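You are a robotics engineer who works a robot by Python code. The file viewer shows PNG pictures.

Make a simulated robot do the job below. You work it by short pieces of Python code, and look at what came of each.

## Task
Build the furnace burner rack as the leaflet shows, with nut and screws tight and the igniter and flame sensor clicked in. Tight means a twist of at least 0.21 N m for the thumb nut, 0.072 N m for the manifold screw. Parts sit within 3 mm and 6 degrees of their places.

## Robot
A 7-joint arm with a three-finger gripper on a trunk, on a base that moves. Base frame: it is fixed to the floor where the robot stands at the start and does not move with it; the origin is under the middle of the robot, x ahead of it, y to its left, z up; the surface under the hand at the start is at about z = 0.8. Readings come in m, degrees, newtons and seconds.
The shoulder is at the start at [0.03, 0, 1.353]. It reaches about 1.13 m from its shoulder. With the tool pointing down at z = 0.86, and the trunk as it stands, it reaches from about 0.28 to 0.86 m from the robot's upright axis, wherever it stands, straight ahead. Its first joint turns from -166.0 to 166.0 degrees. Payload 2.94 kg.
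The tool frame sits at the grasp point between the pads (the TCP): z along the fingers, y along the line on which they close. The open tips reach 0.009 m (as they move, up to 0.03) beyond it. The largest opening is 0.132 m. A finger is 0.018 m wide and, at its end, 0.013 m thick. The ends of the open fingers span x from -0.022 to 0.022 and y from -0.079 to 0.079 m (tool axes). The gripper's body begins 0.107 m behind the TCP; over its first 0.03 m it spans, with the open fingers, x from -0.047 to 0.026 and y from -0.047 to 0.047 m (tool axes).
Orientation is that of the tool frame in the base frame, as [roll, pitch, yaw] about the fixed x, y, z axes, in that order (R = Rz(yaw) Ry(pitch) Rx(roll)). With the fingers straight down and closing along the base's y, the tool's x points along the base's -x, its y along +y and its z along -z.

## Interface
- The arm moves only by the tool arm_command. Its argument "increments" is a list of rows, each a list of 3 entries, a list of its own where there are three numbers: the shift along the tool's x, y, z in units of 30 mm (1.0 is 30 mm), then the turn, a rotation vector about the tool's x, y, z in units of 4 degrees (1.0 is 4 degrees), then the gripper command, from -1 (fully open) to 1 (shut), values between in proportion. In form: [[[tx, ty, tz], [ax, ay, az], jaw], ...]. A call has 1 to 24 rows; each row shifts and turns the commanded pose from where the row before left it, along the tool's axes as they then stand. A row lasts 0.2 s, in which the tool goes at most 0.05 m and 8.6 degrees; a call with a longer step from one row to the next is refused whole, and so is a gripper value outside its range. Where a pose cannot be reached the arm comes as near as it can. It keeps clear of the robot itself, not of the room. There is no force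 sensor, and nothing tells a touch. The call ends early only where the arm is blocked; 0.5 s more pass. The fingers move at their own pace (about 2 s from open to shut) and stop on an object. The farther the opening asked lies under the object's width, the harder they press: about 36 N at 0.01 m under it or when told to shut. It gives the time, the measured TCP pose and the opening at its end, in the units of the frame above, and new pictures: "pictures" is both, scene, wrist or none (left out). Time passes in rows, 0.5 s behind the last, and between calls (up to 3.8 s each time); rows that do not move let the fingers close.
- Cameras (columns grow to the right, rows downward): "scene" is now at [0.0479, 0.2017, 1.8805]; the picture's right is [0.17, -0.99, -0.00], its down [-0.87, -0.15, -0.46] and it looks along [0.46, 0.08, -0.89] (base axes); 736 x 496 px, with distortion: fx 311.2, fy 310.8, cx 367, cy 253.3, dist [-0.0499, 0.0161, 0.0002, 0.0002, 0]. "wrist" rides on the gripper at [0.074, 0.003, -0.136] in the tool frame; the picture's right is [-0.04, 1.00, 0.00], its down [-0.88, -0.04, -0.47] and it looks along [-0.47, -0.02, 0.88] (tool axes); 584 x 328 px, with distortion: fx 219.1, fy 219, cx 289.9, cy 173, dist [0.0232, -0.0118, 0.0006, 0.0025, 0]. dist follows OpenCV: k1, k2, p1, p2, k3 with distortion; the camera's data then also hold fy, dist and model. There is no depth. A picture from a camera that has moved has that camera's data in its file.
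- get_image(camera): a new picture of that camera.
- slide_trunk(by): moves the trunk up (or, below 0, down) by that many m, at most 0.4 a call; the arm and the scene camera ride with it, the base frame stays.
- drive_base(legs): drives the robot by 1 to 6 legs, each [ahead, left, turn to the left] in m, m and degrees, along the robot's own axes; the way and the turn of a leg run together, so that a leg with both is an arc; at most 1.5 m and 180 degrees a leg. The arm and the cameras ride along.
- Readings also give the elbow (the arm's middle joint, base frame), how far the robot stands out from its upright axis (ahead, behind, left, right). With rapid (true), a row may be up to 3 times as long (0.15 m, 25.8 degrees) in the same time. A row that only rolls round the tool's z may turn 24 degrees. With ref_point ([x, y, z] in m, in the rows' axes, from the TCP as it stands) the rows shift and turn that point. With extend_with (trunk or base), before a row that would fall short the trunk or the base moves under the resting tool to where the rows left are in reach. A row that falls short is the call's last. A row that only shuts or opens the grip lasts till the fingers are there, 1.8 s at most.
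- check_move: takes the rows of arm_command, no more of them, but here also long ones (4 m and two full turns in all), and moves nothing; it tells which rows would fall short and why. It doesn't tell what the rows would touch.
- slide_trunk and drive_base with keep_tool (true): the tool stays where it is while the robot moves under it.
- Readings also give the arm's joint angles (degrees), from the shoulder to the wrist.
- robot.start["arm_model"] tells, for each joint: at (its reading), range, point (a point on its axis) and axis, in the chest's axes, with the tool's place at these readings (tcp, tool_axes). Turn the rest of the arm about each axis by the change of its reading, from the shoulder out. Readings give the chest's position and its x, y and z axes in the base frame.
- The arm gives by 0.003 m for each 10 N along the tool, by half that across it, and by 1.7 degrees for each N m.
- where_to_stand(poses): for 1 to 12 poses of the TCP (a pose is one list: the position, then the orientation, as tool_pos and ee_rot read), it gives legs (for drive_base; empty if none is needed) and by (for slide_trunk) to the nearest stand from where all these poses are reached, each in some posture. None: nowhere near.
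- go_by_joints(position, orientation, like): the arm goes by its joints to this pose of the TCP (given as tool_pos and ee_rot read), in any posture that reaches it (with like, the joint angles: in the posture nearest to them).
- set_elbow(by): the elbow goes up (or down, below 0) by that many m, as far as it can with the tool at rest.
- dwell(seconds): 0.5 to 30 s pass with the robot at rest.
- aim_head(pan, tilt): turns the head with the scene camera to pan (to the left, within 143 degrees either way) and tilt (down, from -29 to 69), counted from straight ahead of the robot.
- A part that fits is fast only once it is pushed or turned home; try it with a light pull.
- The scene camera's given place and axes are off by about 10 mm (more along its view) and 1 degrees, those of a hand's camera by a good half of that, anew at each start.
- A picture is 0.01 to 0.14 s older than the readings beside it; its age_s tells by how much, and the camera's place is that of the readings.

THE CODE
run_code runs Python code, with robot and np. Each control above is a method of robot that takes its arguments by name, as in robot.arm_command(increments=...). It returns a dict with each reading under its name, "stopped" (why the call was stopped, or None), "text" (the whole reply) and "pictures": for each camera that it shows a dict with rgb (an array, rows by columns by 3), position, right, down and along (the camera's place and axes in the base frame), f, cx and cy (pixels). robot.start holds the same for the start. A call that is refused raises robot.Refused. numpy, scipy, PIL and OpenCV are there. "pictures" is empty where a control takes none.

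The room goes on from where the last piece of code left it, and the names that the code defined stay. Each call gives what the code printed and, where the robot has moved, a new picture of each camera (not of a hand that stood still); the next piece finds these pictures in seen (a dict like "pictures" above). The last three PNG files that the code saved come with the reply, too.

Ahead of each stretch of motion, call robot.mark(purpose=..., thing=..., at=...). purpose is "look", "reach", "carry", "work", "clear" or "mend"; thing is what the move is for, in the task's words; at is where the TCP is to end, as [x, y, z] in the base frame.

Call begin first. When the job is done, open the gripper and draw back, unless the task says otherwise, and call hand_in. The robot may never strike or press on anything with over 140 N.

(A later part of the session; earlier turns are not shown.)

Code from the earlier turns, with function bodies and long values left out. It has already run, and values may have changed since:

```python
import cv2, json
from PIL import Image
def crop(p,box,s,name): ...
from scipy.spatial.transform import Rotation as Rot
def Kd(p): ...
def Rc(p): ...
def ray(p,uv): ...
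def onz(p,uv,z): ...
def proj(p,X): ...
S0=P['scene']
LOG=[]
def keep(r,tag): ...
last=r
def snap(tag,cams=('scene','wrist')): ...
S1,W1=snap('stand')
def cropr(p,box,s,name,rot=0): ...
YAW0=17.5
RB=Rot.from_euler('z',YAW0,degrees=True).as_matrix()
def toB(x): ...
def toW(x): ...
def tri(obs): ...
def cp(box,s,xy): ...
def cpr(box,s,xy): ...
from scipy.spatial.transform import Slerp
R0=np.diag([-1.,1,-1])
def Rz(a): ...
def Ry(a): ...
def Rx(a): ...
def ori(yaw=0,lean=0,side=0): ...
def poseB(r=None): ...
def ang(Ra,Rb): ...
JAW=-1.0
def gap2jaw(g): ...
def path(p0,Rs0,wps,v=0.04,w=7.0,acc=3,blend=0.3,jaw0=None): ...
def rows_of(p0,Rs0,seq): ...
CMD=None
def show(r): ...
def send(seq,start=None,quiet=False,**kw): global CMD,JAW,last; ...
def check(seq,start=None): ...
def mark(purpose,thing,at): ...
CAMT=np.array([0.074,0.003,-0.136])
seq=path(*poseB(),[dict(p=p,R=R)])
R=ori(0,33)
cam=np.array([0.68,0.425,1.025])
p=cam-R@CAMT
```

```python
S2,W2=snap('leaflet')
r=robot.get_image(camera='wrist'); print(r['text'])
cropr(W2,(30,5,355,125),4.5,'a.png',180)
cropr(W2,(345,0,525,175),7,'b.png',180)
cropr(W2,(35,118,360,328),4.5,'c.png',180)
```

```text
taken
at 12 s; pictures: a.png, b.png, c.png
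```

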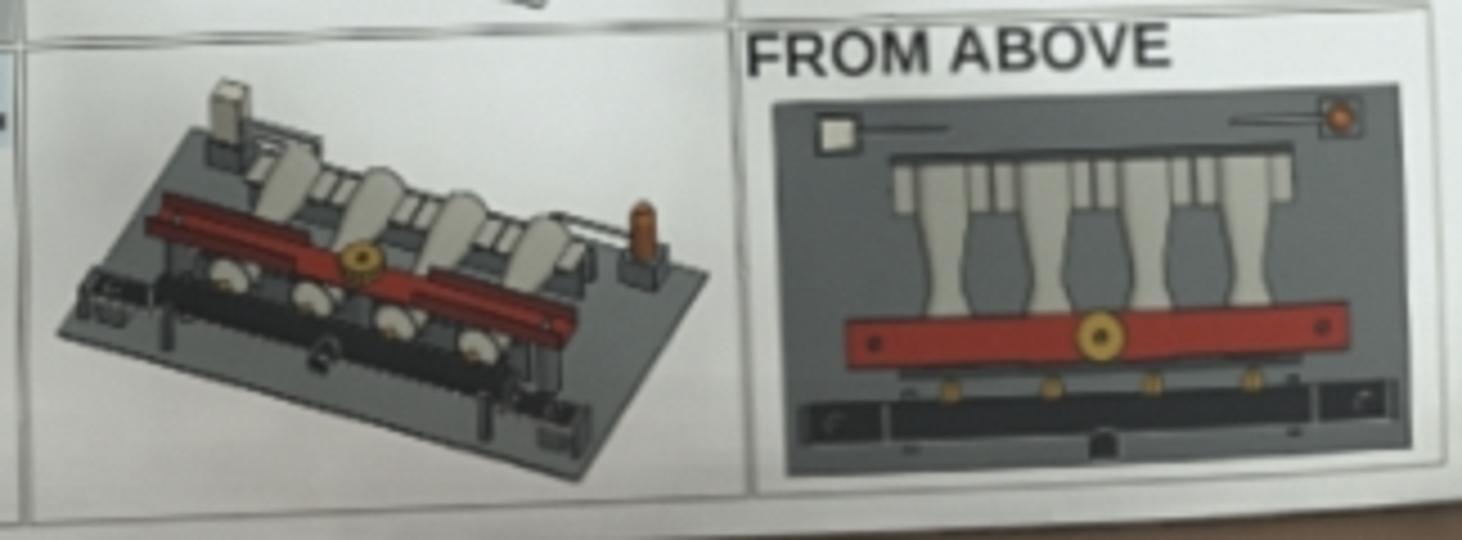

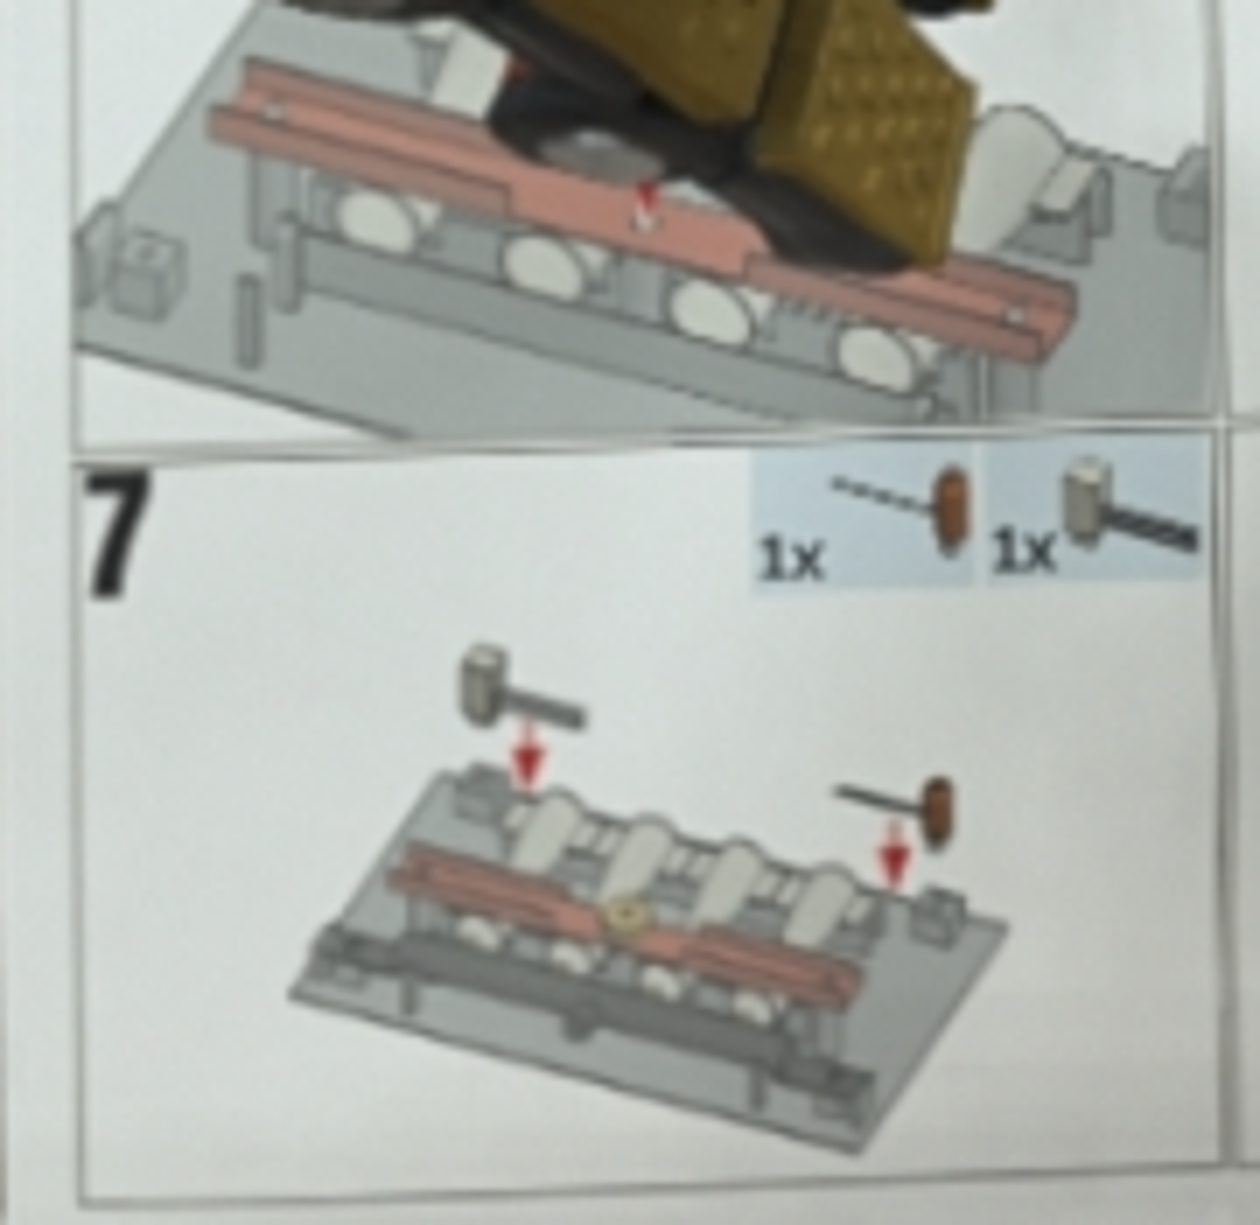

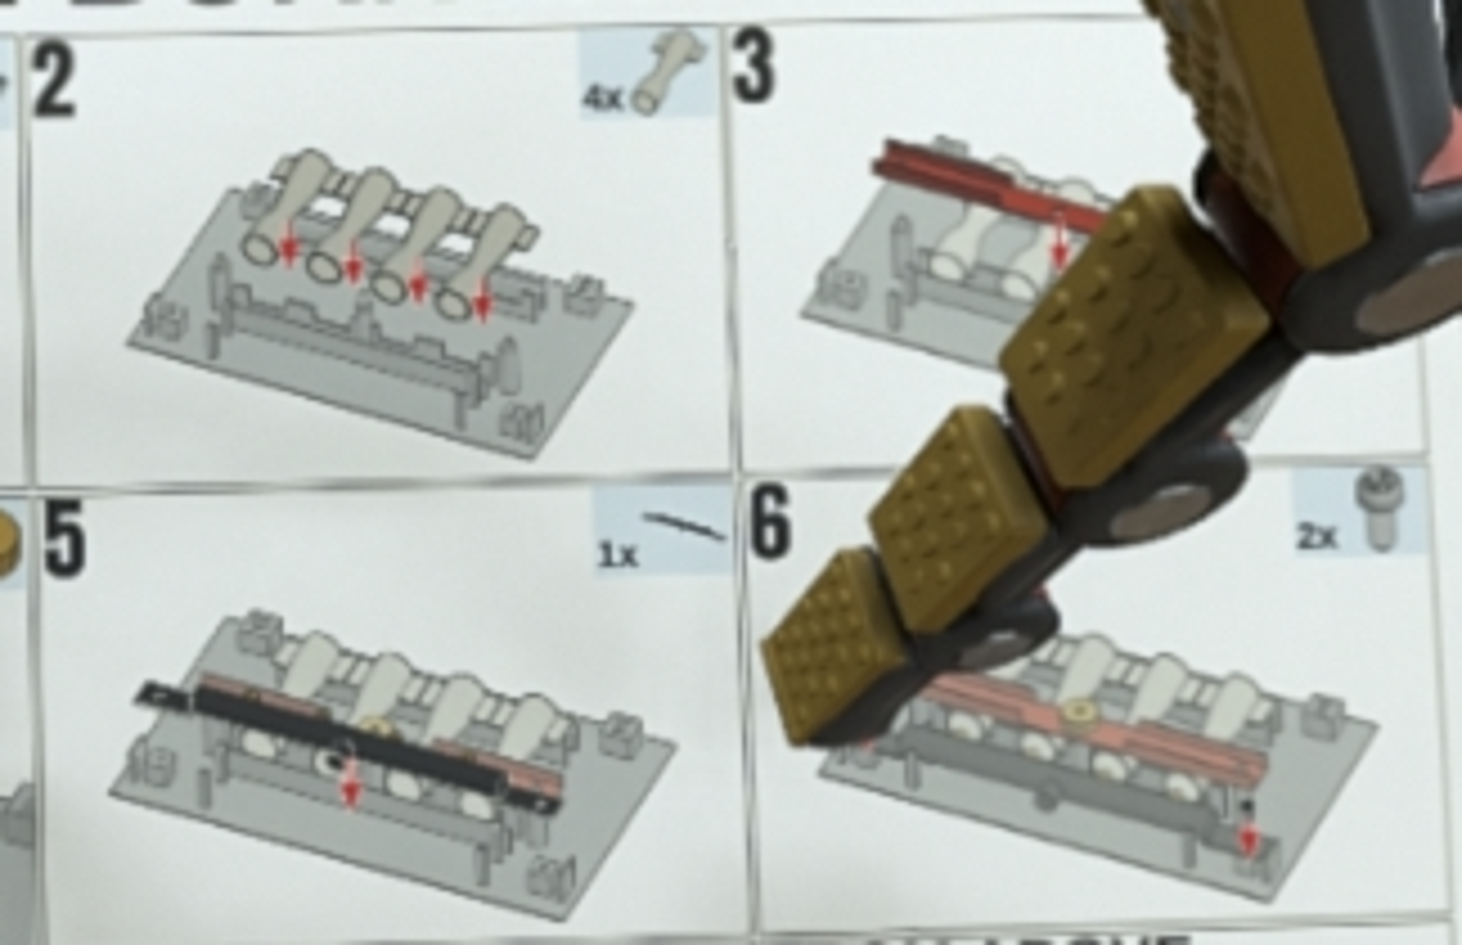

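```python
R=ori(0,8); cam=np.array([0.45,0.445,1.025]); p=cam-R@CAMT; print(p)
mark('look','burner rack',p)
r=send(path(*poseB(),[dict(p=p,R=R)]))
```

```text
[0.5422 0.442  0.9006]
t=14.5 p=[0.5395 0.4383 0.904 ] yaw=0.1 lean=8.2 side=-0.1 gap=0.1323 J=[-17.7, -3.6, 39.6, 103.1, -9.0, 34.5, 44.6] stop=None err_mm=[-2.8 -3.7  3.4] err_deg=[-0.1  -0.2   0.09]
at 14 s; pictures: scene, wrist
```

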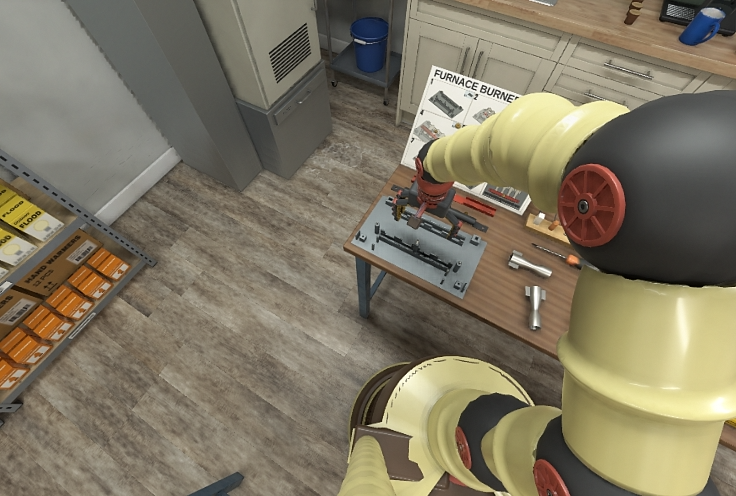

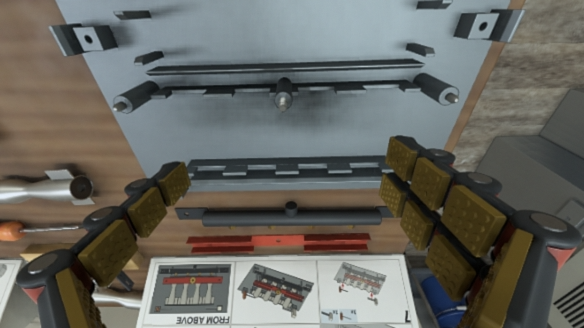

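```python
S3,W3=snap('rackA')
def camrel(q):
    p=np.array(q['tool_pos']);R=Rot.from_euler('xyz',q['ee_rot'],degrees=True).as_matrix()
    return R.T@(np.array(q['position'])-p), R.T@Rc(q)
for q in LOG:
    if q['cam']=='wrist': a,b=camrel(q); print(q['tag'],a,np.degrees(Rot.from_matrix(b).as_rotvec()),q['age_s'])
print(last['text'])
r=robot.get_image(camera='wrist'); print({k:v for k,v in r.items() if k!='pictures'})
cropr(W3,(280,0,540,215),5.5,'a.png',180)
cropr(W3,(40,0,300,215),5.5,'b.png',180)
cropr(W3,(160,140,410,265),6,'c.png',180)
```

```text
start [ 0.073   0.0014 -0.1363] [-22.137  -22.8191  90.5076] 0.052
stand [ 0.0738  0.0046 -0.1357] [-21.9197 -22.8985  90.3693] 0.041
leaflet [ 0.0741  0.002  -0.136 ] [-21.8996 -22.9708  90.3523] 0.039
rackA [ 0.0725  0.0039 -0.1356] [-21.956  -22.906   90.2437] 0.047
t: 14.5
tool_pos: [0.3827, 0.5802, 0.904]
ee_rot: [-179.9, 8.2, -162.4]
finger_gap: 0.1323
joint angles: [-17.7, -3.6, 39.6, 103.1, -9.0, 34.5, 44.6]
elbow: [0.1717, 0.3185, 1.4565]
joints allow a turn about the tool's z of: [120.0, -210.0]
trunk travel left (down, up): [-0.141, 0.399]
robot x, y, heading: [0.0637, 0.1792, 37.6]
stands out: [0.549, 0.288, 0.288, 0.27]
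chest position: [0.0643, 0.1804, 1.0767]
chest axes: [[0.7945, 0.6072, -0.0034], [-0.6072, 0.7945, -0.0019], [0.0015, 0.0035, 1.0]]
head pan, tilt: [9.8, 62.2]
{'stopped': None, 'text': 'taken', 'taken': ''}
at 14 s; pictures: a.png, b.png, c.png
```

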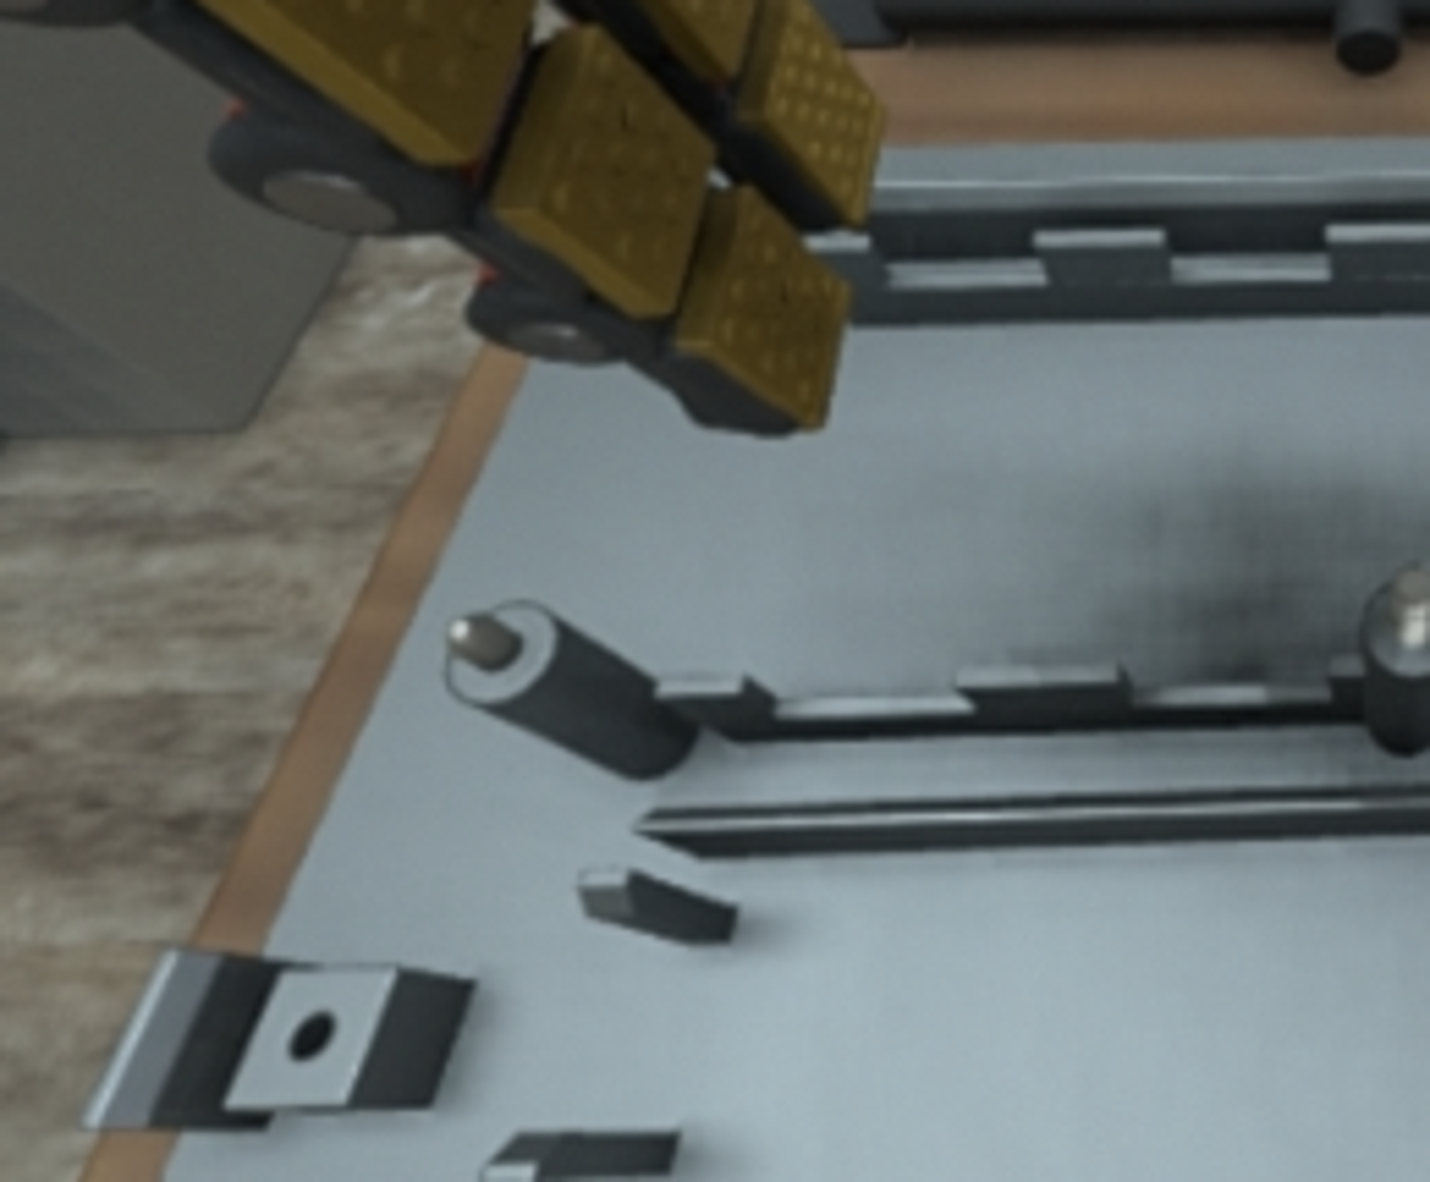

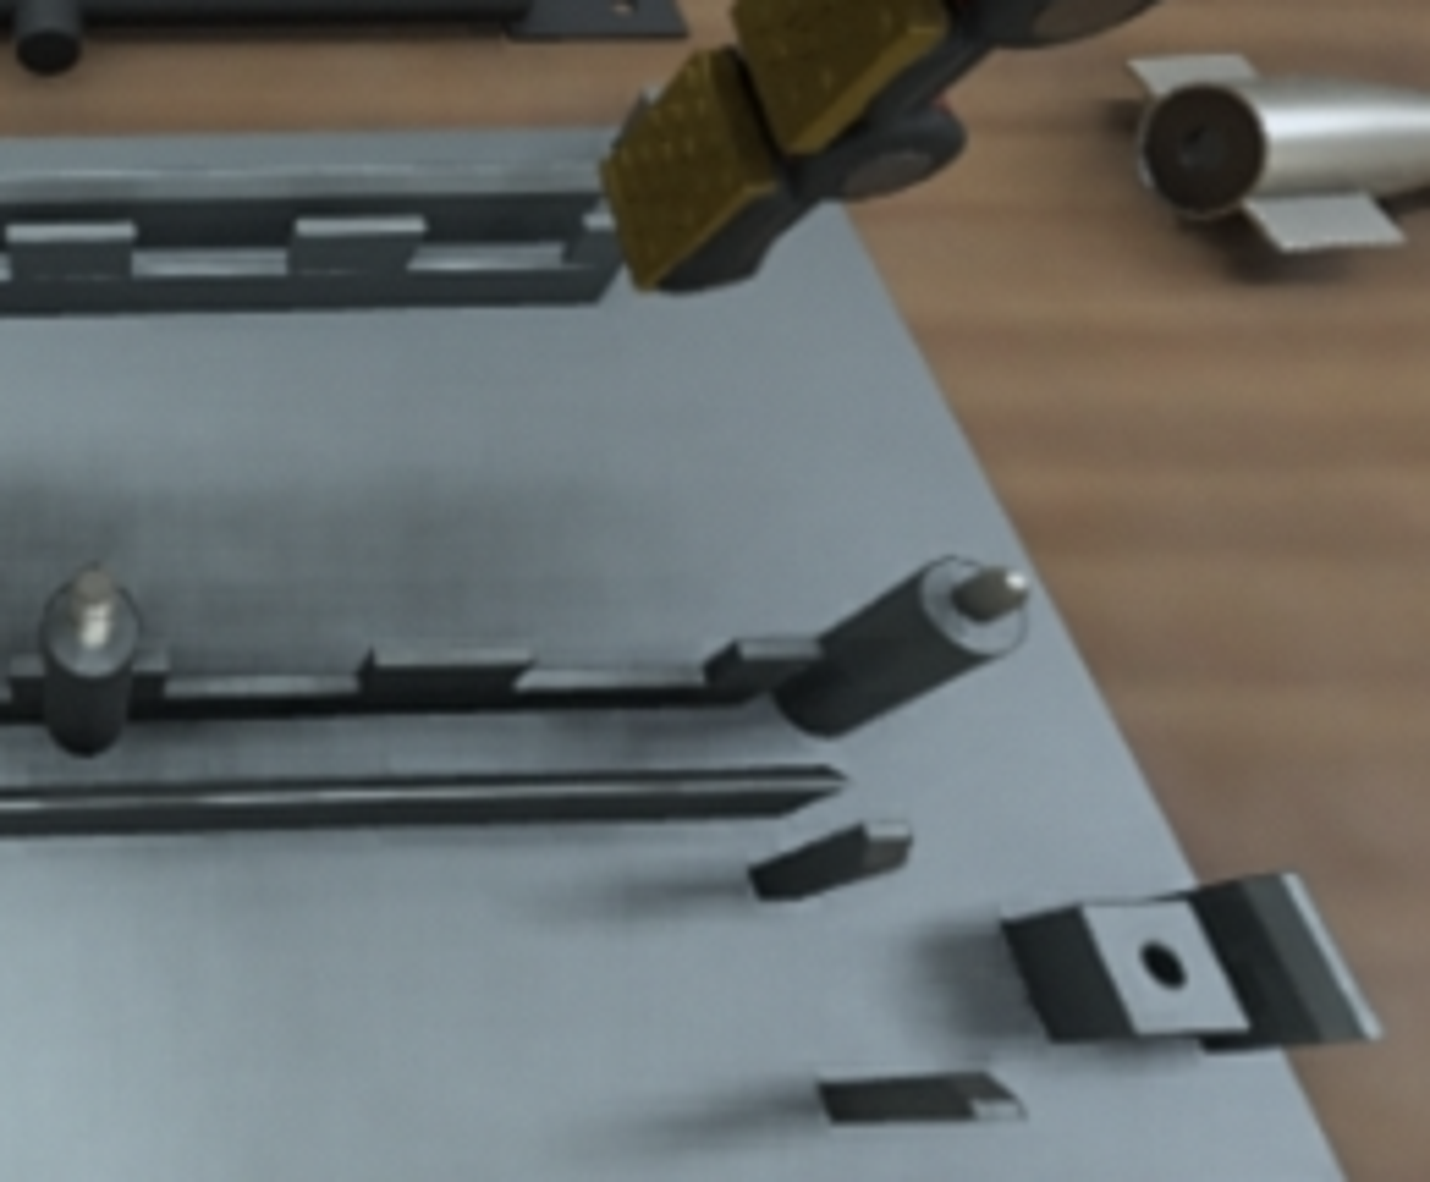

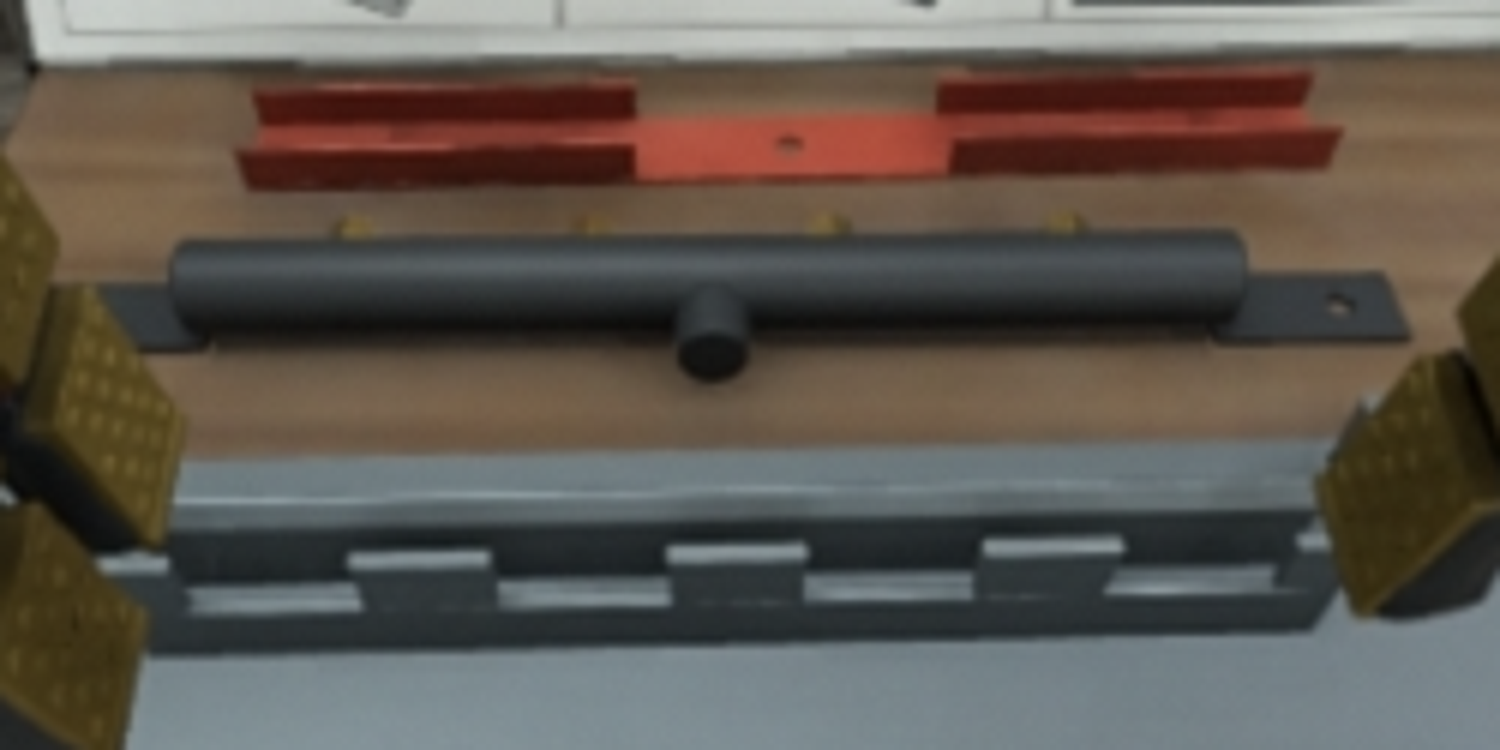

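```python
bA=(280,0,540,215);bB=(40,0,300,215);bW1=(320,0,570,190);bW1b=(140,0,330,210)
T={'holeL':((bA,(312,1036)),(182,610)),'holeR':((bB,(1162,965)),(905,922)),'postL':((bA,(502,654)),(258,505)),'postR':((bB,(975,607)),(878,758)),'pinL':((bA,(455,628)),(232,503)),'pinR':((bB,(1020,578)),(868,762)),'stud':((bB,(93,575)),(515,625)),'postC':((bB,(92,628)),(553,628))}
for k,((b,a),c) in T.items():
    X,e=tri([(W3,cpr(b,5.5,a)),(W1,cpr(bW1,5,c))]);print(k,toB(X),e)
X,e=tri([(W3,cpr(bB,5.5,(1203,150))),(W1,cpr(bW1b,6,(183,773)))]);print('b1head',toB(X),e)
for k,a in {'b1 head':(183,773),'b1 bell':(531,884),'b2 head':(405,1090),'b3 bell':(540,78),'b3 head':(780,222),'tip':(378,586),'butt':(1015,775)}.items(): print(k,toB(onz(W1,cpr(bW1b,6,a),0.812)))
```

```text
holeL [0.4657 0.5919 0.822 ] [array([0.4, 0.3]), array([-0.1, -0.2])]
holeR [0.4624 0.2871 0.8293] [array([2.2, 2.6]), array([ 0.3, -1.4])]
postL [0.509  0.5661 0.8503] [array([0.1, 0.1]), array([-0.1, -0. ])]
postR [0.5049 0.3092 0.8559] [array([2.1, 2.2]), array([ 0.2, -1.4])]
pinL [0.5087 0.5653 0.8615] [array([-0.6, -0.3]), array([0.2, 0.2])]
pinR [0.5051 0.3084 0.8655] [array([1.7, 1.7]), array([ 0.1, -1.1])]
stud [0.5071 0.4356 0.8728] [array([0.7, 1. ]), array([-0.1, -0.5])]
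postC [0.5066 0.4355 0.854 ] [array([0.9, 1.2]), array([-0.1, -0.7])]
b1head [0.6138 0.1837 0.8231] [array([2. , 1.6]), array([-0.2, -1.5])]
b1 head [0.617  0.1857 0.812 ]
b1 bell [0.6193 0.0702 0.812 ]
b2 head [0.5547 0.0952 0.812 ]
b3 bell [0.9238 0.1276 0.812 ]
b3 head [0.8836 0.0216 0.812 ]
tip [0.6947 0.1398 0.812 ]
butt [ 0.6984 -0.0747  0.812 ]
at 14 s; pictures: none, as the robot has not moved
```

```python
READ=[]
def go(wps,**kw):
    kw2={k:kw.pop(k) for k in list(kw) if k in('quiet','rapid','pictures')}
    st=(CMD[0].copy(),CMD[1].copy())
    r=send(path(*st,wps,**kw),start=st,**kw2); READ.append((CMD,{k:v for k,v in r.items() if k!='pictures'})); return r
p=np.array([0.618,0.128,0.905])
mark('reach','burner',p)
r=go([dict(p=[0.56,0.36,0.935],R=ori(25,4),jaw=gap2jaw(0.10)),dict(p=[0.61,0.17,0.935],R=ori(80,0),jaw=gap2jaw(0.05)),dict(p=p,R=ori(91,0))])
```

```text
t=18.9 p=[0.6162 0.1277 0.9069] yaw=90.9 lean=-0.1 side=0.1 gap=0.0497 J=[23.9, -0.2, 36.8, 101.4, 0.0, 42.0, -94.9] stop=None err_mm=[-1.8 -0.3  1.9] err_deg=[-0.1  0.1 -0.1]
at 19 s; pictures: scene, wrist
```

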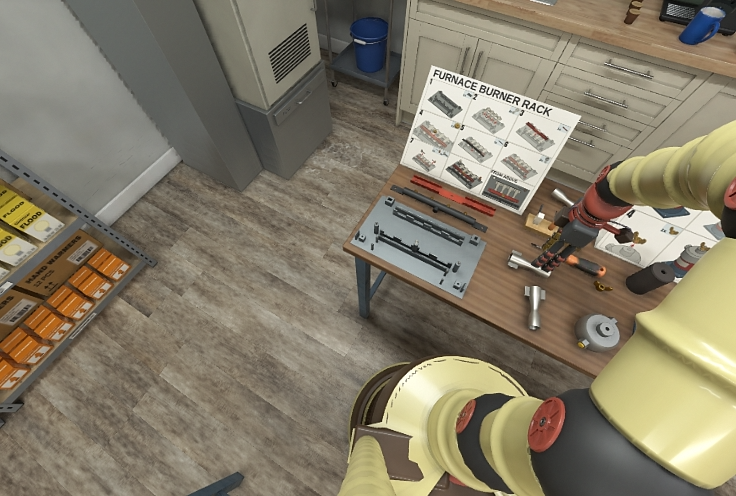

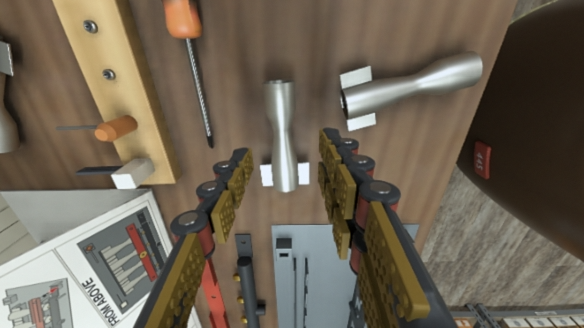

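```python
S4,W4=snap('b1hover')
print(camrel(W4))
from PIL import ImageDraw
def view(p,box,s,name,pts=None,lines=None,grid=10,gamma=1.0):
    a=p['rgb'] if isinstance(p,dict) else p
    if gamma!=1: a=(255*(a/255.)**gamma).astype(np.uint8)
    im=Image.fromarray(a).crop(box); im=im.resize((int(im.width*s),int(im.height*s)),Image.BICUBIC)
    d=ImageDraw.Draw(im); f=lambda q:((q[0]-box[0]+.5)*s-.5,(q[1]-box[1]+.5)*s-.5)
    if grid:
        for x in range(-(-box[0]//grid)*grid,box[2],grid):
            X=f((x,0))[0]; d.line([(X,0),(X,6)],fill=(255,255,0)); d.text((X+2,6),str(x),fill=(255,255,0))
        for y in range(-(-box[1]//grid)*grid,box[3],grid):
            Y=f((0,y))[1]; d.line([(0,Y),(6,Y)],fill=(255,255,0)); d.text((8,Y-5),str(y),fill=(255,255,0))
    for L in lines or []:
        d.line([f(q) for q in L],fill=(0,255,0),width=1)
    for q in (pts if pts is not None else []):
        x,y=f(q); d.line([(x-5,y),(x+5,y)],fill=(255,0,255)); d.line([(x,y-5),(x,y+5)],fill=(255,0,255))
    if name: im.save(name)
    return im
view(W4,(210,55,400,215),7,'a.png')
view(W4,(40,0,230,200),6,'b.png')
view(W4,(190,210,430,328),6,'c.png')
```

```text
(array([ 0.0749,  0.0037, -0.1355]), array([[-0.0432, -0.8783, -0.4762],
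       [ 0.9991, -0.0381, -0.0204],
       [-0.0003, -0.4767,  0.8791]]))
at 19 s; pictures: a.png, b.png, c.png
```

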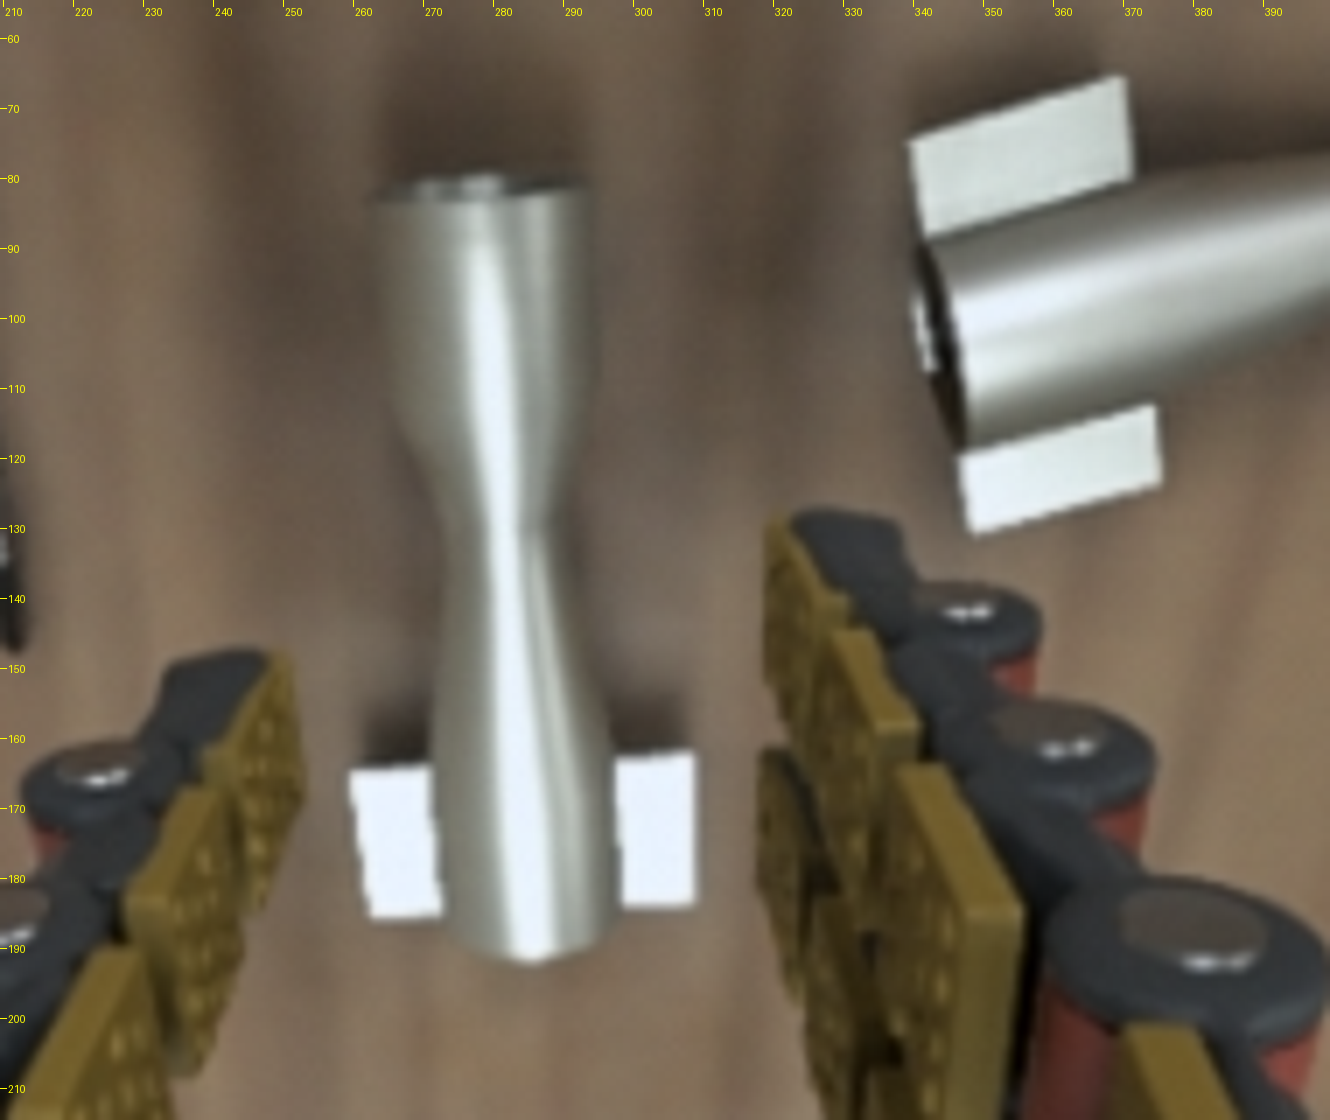

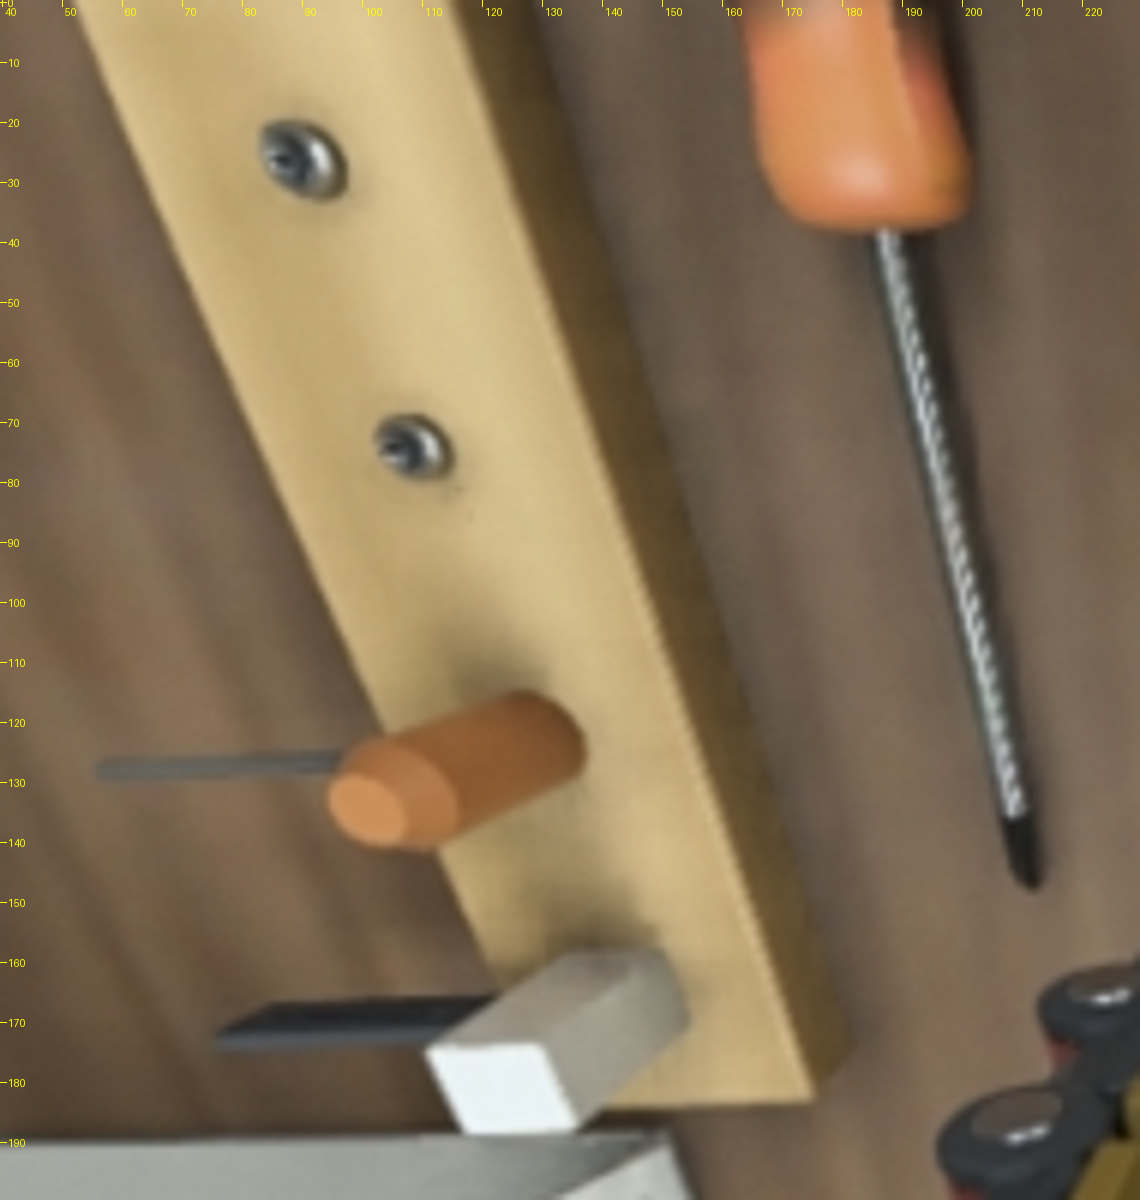

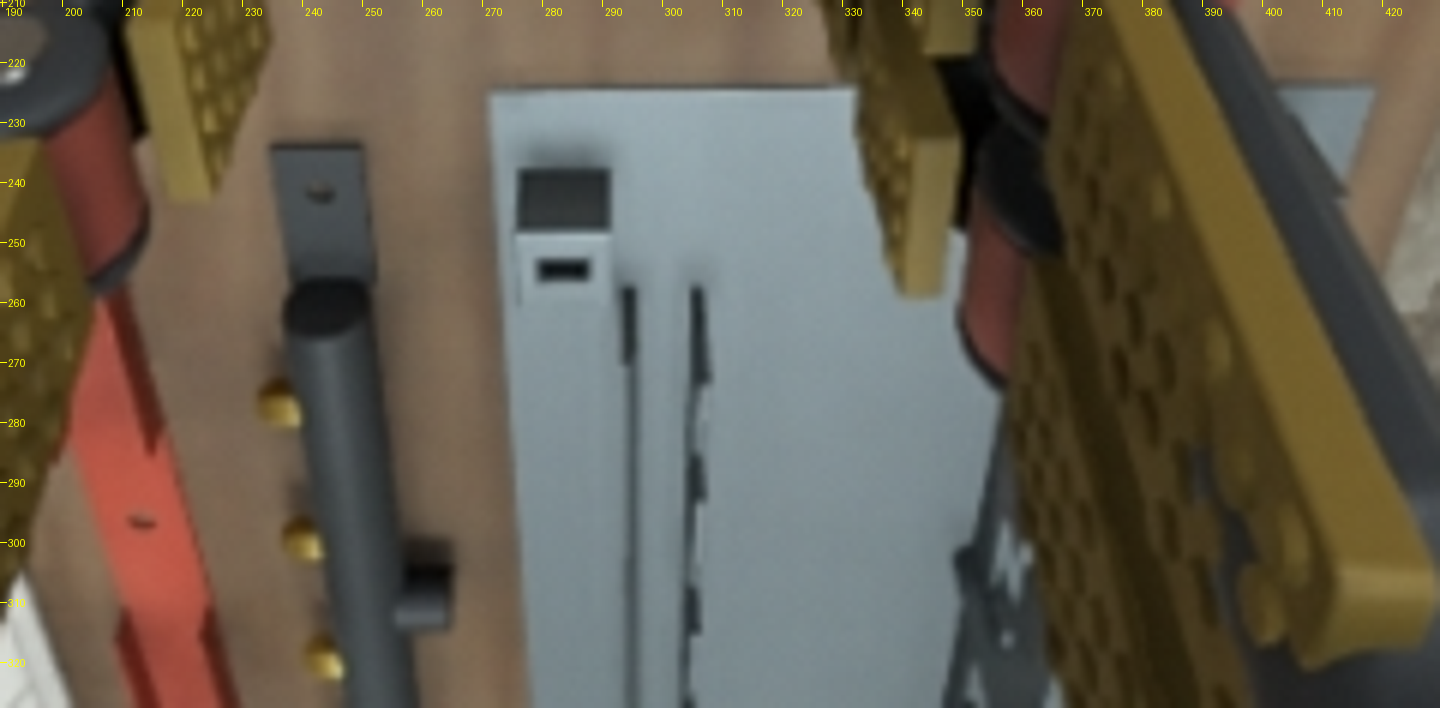

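```python
from scipy.optimize import least_squares
from scipy import ndimage as ndi
def gray(p): return cv2.cvtColor(p['rgb'],cv2.COLOR_RGB2GRAY).astype(np.float32)
def inB(p):
    q=dict(p)
    if q.get('frame')=='B': return q
    for k in('position','right','down','along'): q[k]=toB(p[k])
    q['frame']='B'; return q
def onplane(p,uv,n,d):
    r=ray(p,uv);o=np.array(p['position']);t=(d-o@n)/(r@n); return o+r*t[:,None],t
def fmask(p):
    H,Wd=p['rgb'].shape[:2];m=np.ones((H,Wd),np.uint8)
    if Wd==584:
        g=p['gap']
        if g>0.12:
            cv2.fillPoly(m,[np.array([(0,328),(10,265),(40,245),(85,210),(125,178),(185,155),(197,185),(140,255),(105,292),(110,328)]),np.array([(385,130),(460,148),(505,178),(580,215),(584,328),(460,328),(440,290),(400,240),(373,195)])],0)
        else:
            cv2.fillPoly(m,[np.array([(120,328),(168,215),(230,145),(256,144),(256,175),(228,245),(215,260),(190,328)]),np.array([(315,124),(345,124),(404,185),(404,215),(460,328),(355,328),(335,262),(315,185)])],0)
    return m
def match(A,B,n,d,reg,half=7,srch=7,thr=0.88,maxn=80):
    H,Wd=A['rgb'].shape[:2]; uv=np.stack(np.meshgrid(np.arange(Wd),np.arange(H)),-1).reshape(-1,2).astype(float)
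    X,t=onplane(A,uv,n,d); ok=(t>0)&reg(X)
    zc=(X-np.array(B['position']))@Rc(B); ok&=(zc[:,2]>0.03)&(np.abs(zc[:,0]/zc[:,2])<1.5)&(np.abs(zc[:,1]/zc[:,2])<1.0)
    q=np.full((len(uv),2),-100.); 
    if ok.sum()<50: return []
    q[ok]=proj(B,X[ok]); mx=q[:,0].reshape(H,Wd).astype(np.float32);my=q[:,1].reshape(H,Wd).astype(np.float32)
    ga=gray(A);gb=gray(B)
    sc=np.median(np.linalg.norm(X[ok]-A['position'],axis=1)/A['f']/(np.linalg.norm(X[ok]-B['position'],axis=1)/B['f']))
    if sc>1.1: gb=cv2.GaussianBlur(gb,(0,0),0.7*np.sqrt(sc**2-1))
    if sc<0.9: ga=cv2.GaussianBlur(ga,(0,0),0.7*np.sqrt(1/sc**2-1))
    wb=cv2.remap(gb,mx,my,cv2.INTER_CUBIC); vm=cv2.remap(fmask(B),mx,my,cv2.INTER_NEAREST)*fmask(A)
    vm=cv2.erode(vm,np.ones((2*half+5,2*half+5),np.uint8)); e=half+srch+1; vm[:e]=0;vm[-e:]=0;vm[:,:e]=0;vm[:,-e:]=0
    c=cv2.goodFeaturesToTrack(ga,maxn,0.02,half,mask=vm,blockSize=7); out=[]
    if c is None: return out
    for x,y in c.reshape(-1,2).astype(int):
        t_=ga[y-half:y+half+1,x-half:x+half+1]; s=wb[y-half-srch:y+half+srch+1,x-half-srch:x+half+srch+1]
        cc=cv2.matchTemplate(s,t_,cv2.TM_CCOEFF_NORMED); iy,ix=np.unravel_index(cc.argmax(),cc.shape)
        if cc.max()<thr or not(0<ix<2*srch and 0<iy<2*srch): continue
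        z=cc[iy-1:iy+2,ix-1:ix+2]; g=np.array([(z[1,2]-z[1,0])/2,(z[2,1]-z[0,1])/2]); Hs=np.array([[z[1,2]+z[1,0]-2*z[1,1],(z[2,2]+z[0,0]-z[0,2]-z[2,0])/4],[0,z[2,1]+z[0,1]-2*z[1,1]]]);Hs[1,0]=Hs[0,1]
        if np.linalg.eigvalsh(-Hs).min()<0.02: continue
        dl=-np.linalg.solve(Hs,g); p2=np.array([x+ix-srch,y+iy-srch])+dl
        X2,_=onplane(A,[p2],n,d); out.append((np.array([x,y],float),proj(B,X2)))
    return out
W0=[q for q in LOG if q['tag']=='start' and q['cam']=='wrist'][0];S0=[q for q in LOG if q['tag']=='start' and q['cam']=='scene'][0]
VW={'W0':W0,'W1':W1,'W2':W2,'W3':W3,'W4':W4,'S0':S0,'S1':S1}
VB={k:inB(v) for k,v in VW.items()}
nl=np.array([-0.85,0,0.52]);nl/=np.linalg.norm(nl);dl_=nl@np.array([0.812,0.4,0.8])
regL=lambda X:(X[:,1]>0.2)&(X[:,1]<0.65)&(X[:,2]>0.79)&(X[:,2]<1.07)
regO=lambda X:(X[:,1]>-0.40)&(X[:,1]<-0.02)&(X[:,2]>0.79)&(X[:,2]<1.07)
regT=lambda X:(X[:,0]>0.43)&(X[:,0]<0.82)&(X[:,1]<0.65)&(X[:,1]>-0.9)
MT={}
for a,b in [('W2','W1'),('W3','W2'),('W4','W2'),('S1','W2'),('S0','W2'),('W3','W4')]:
    MT[a,b,'L']=match(VB[a],VB[b],nl,dl_,regL,srch=12 if a=='W2' else 7,half=10 if a=='W2' else 6,thr=0.8); print(a,b,len(MT[a,b,'L']))
for a,b in [('W1','W0'),('S0','W0'),('S0','W1'),('S1','W1')]:
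    MT[a,b,'O']=match(VB[a],VB[b],nl,dl_,regO,srch=9,half=7,thr=0.8); print(a,b,len(MT[a,b,'O']))
view(W1,(320,0,570,190),5.5,'a.png');view(W1,(140,0,330,210),6,'b.png');view(W0,(300,0,584,210),5,'c.png')
```

```text
W2 W1 7
W3 W2 1
W4 W2 0
S1 W2 4
S0 W2 13
W3 W4 5
W1 W0 2
S0 W0 9
S0 W1 0
S1 W1 0
at 19 s; pictures: a.png, b.png, c.png
```

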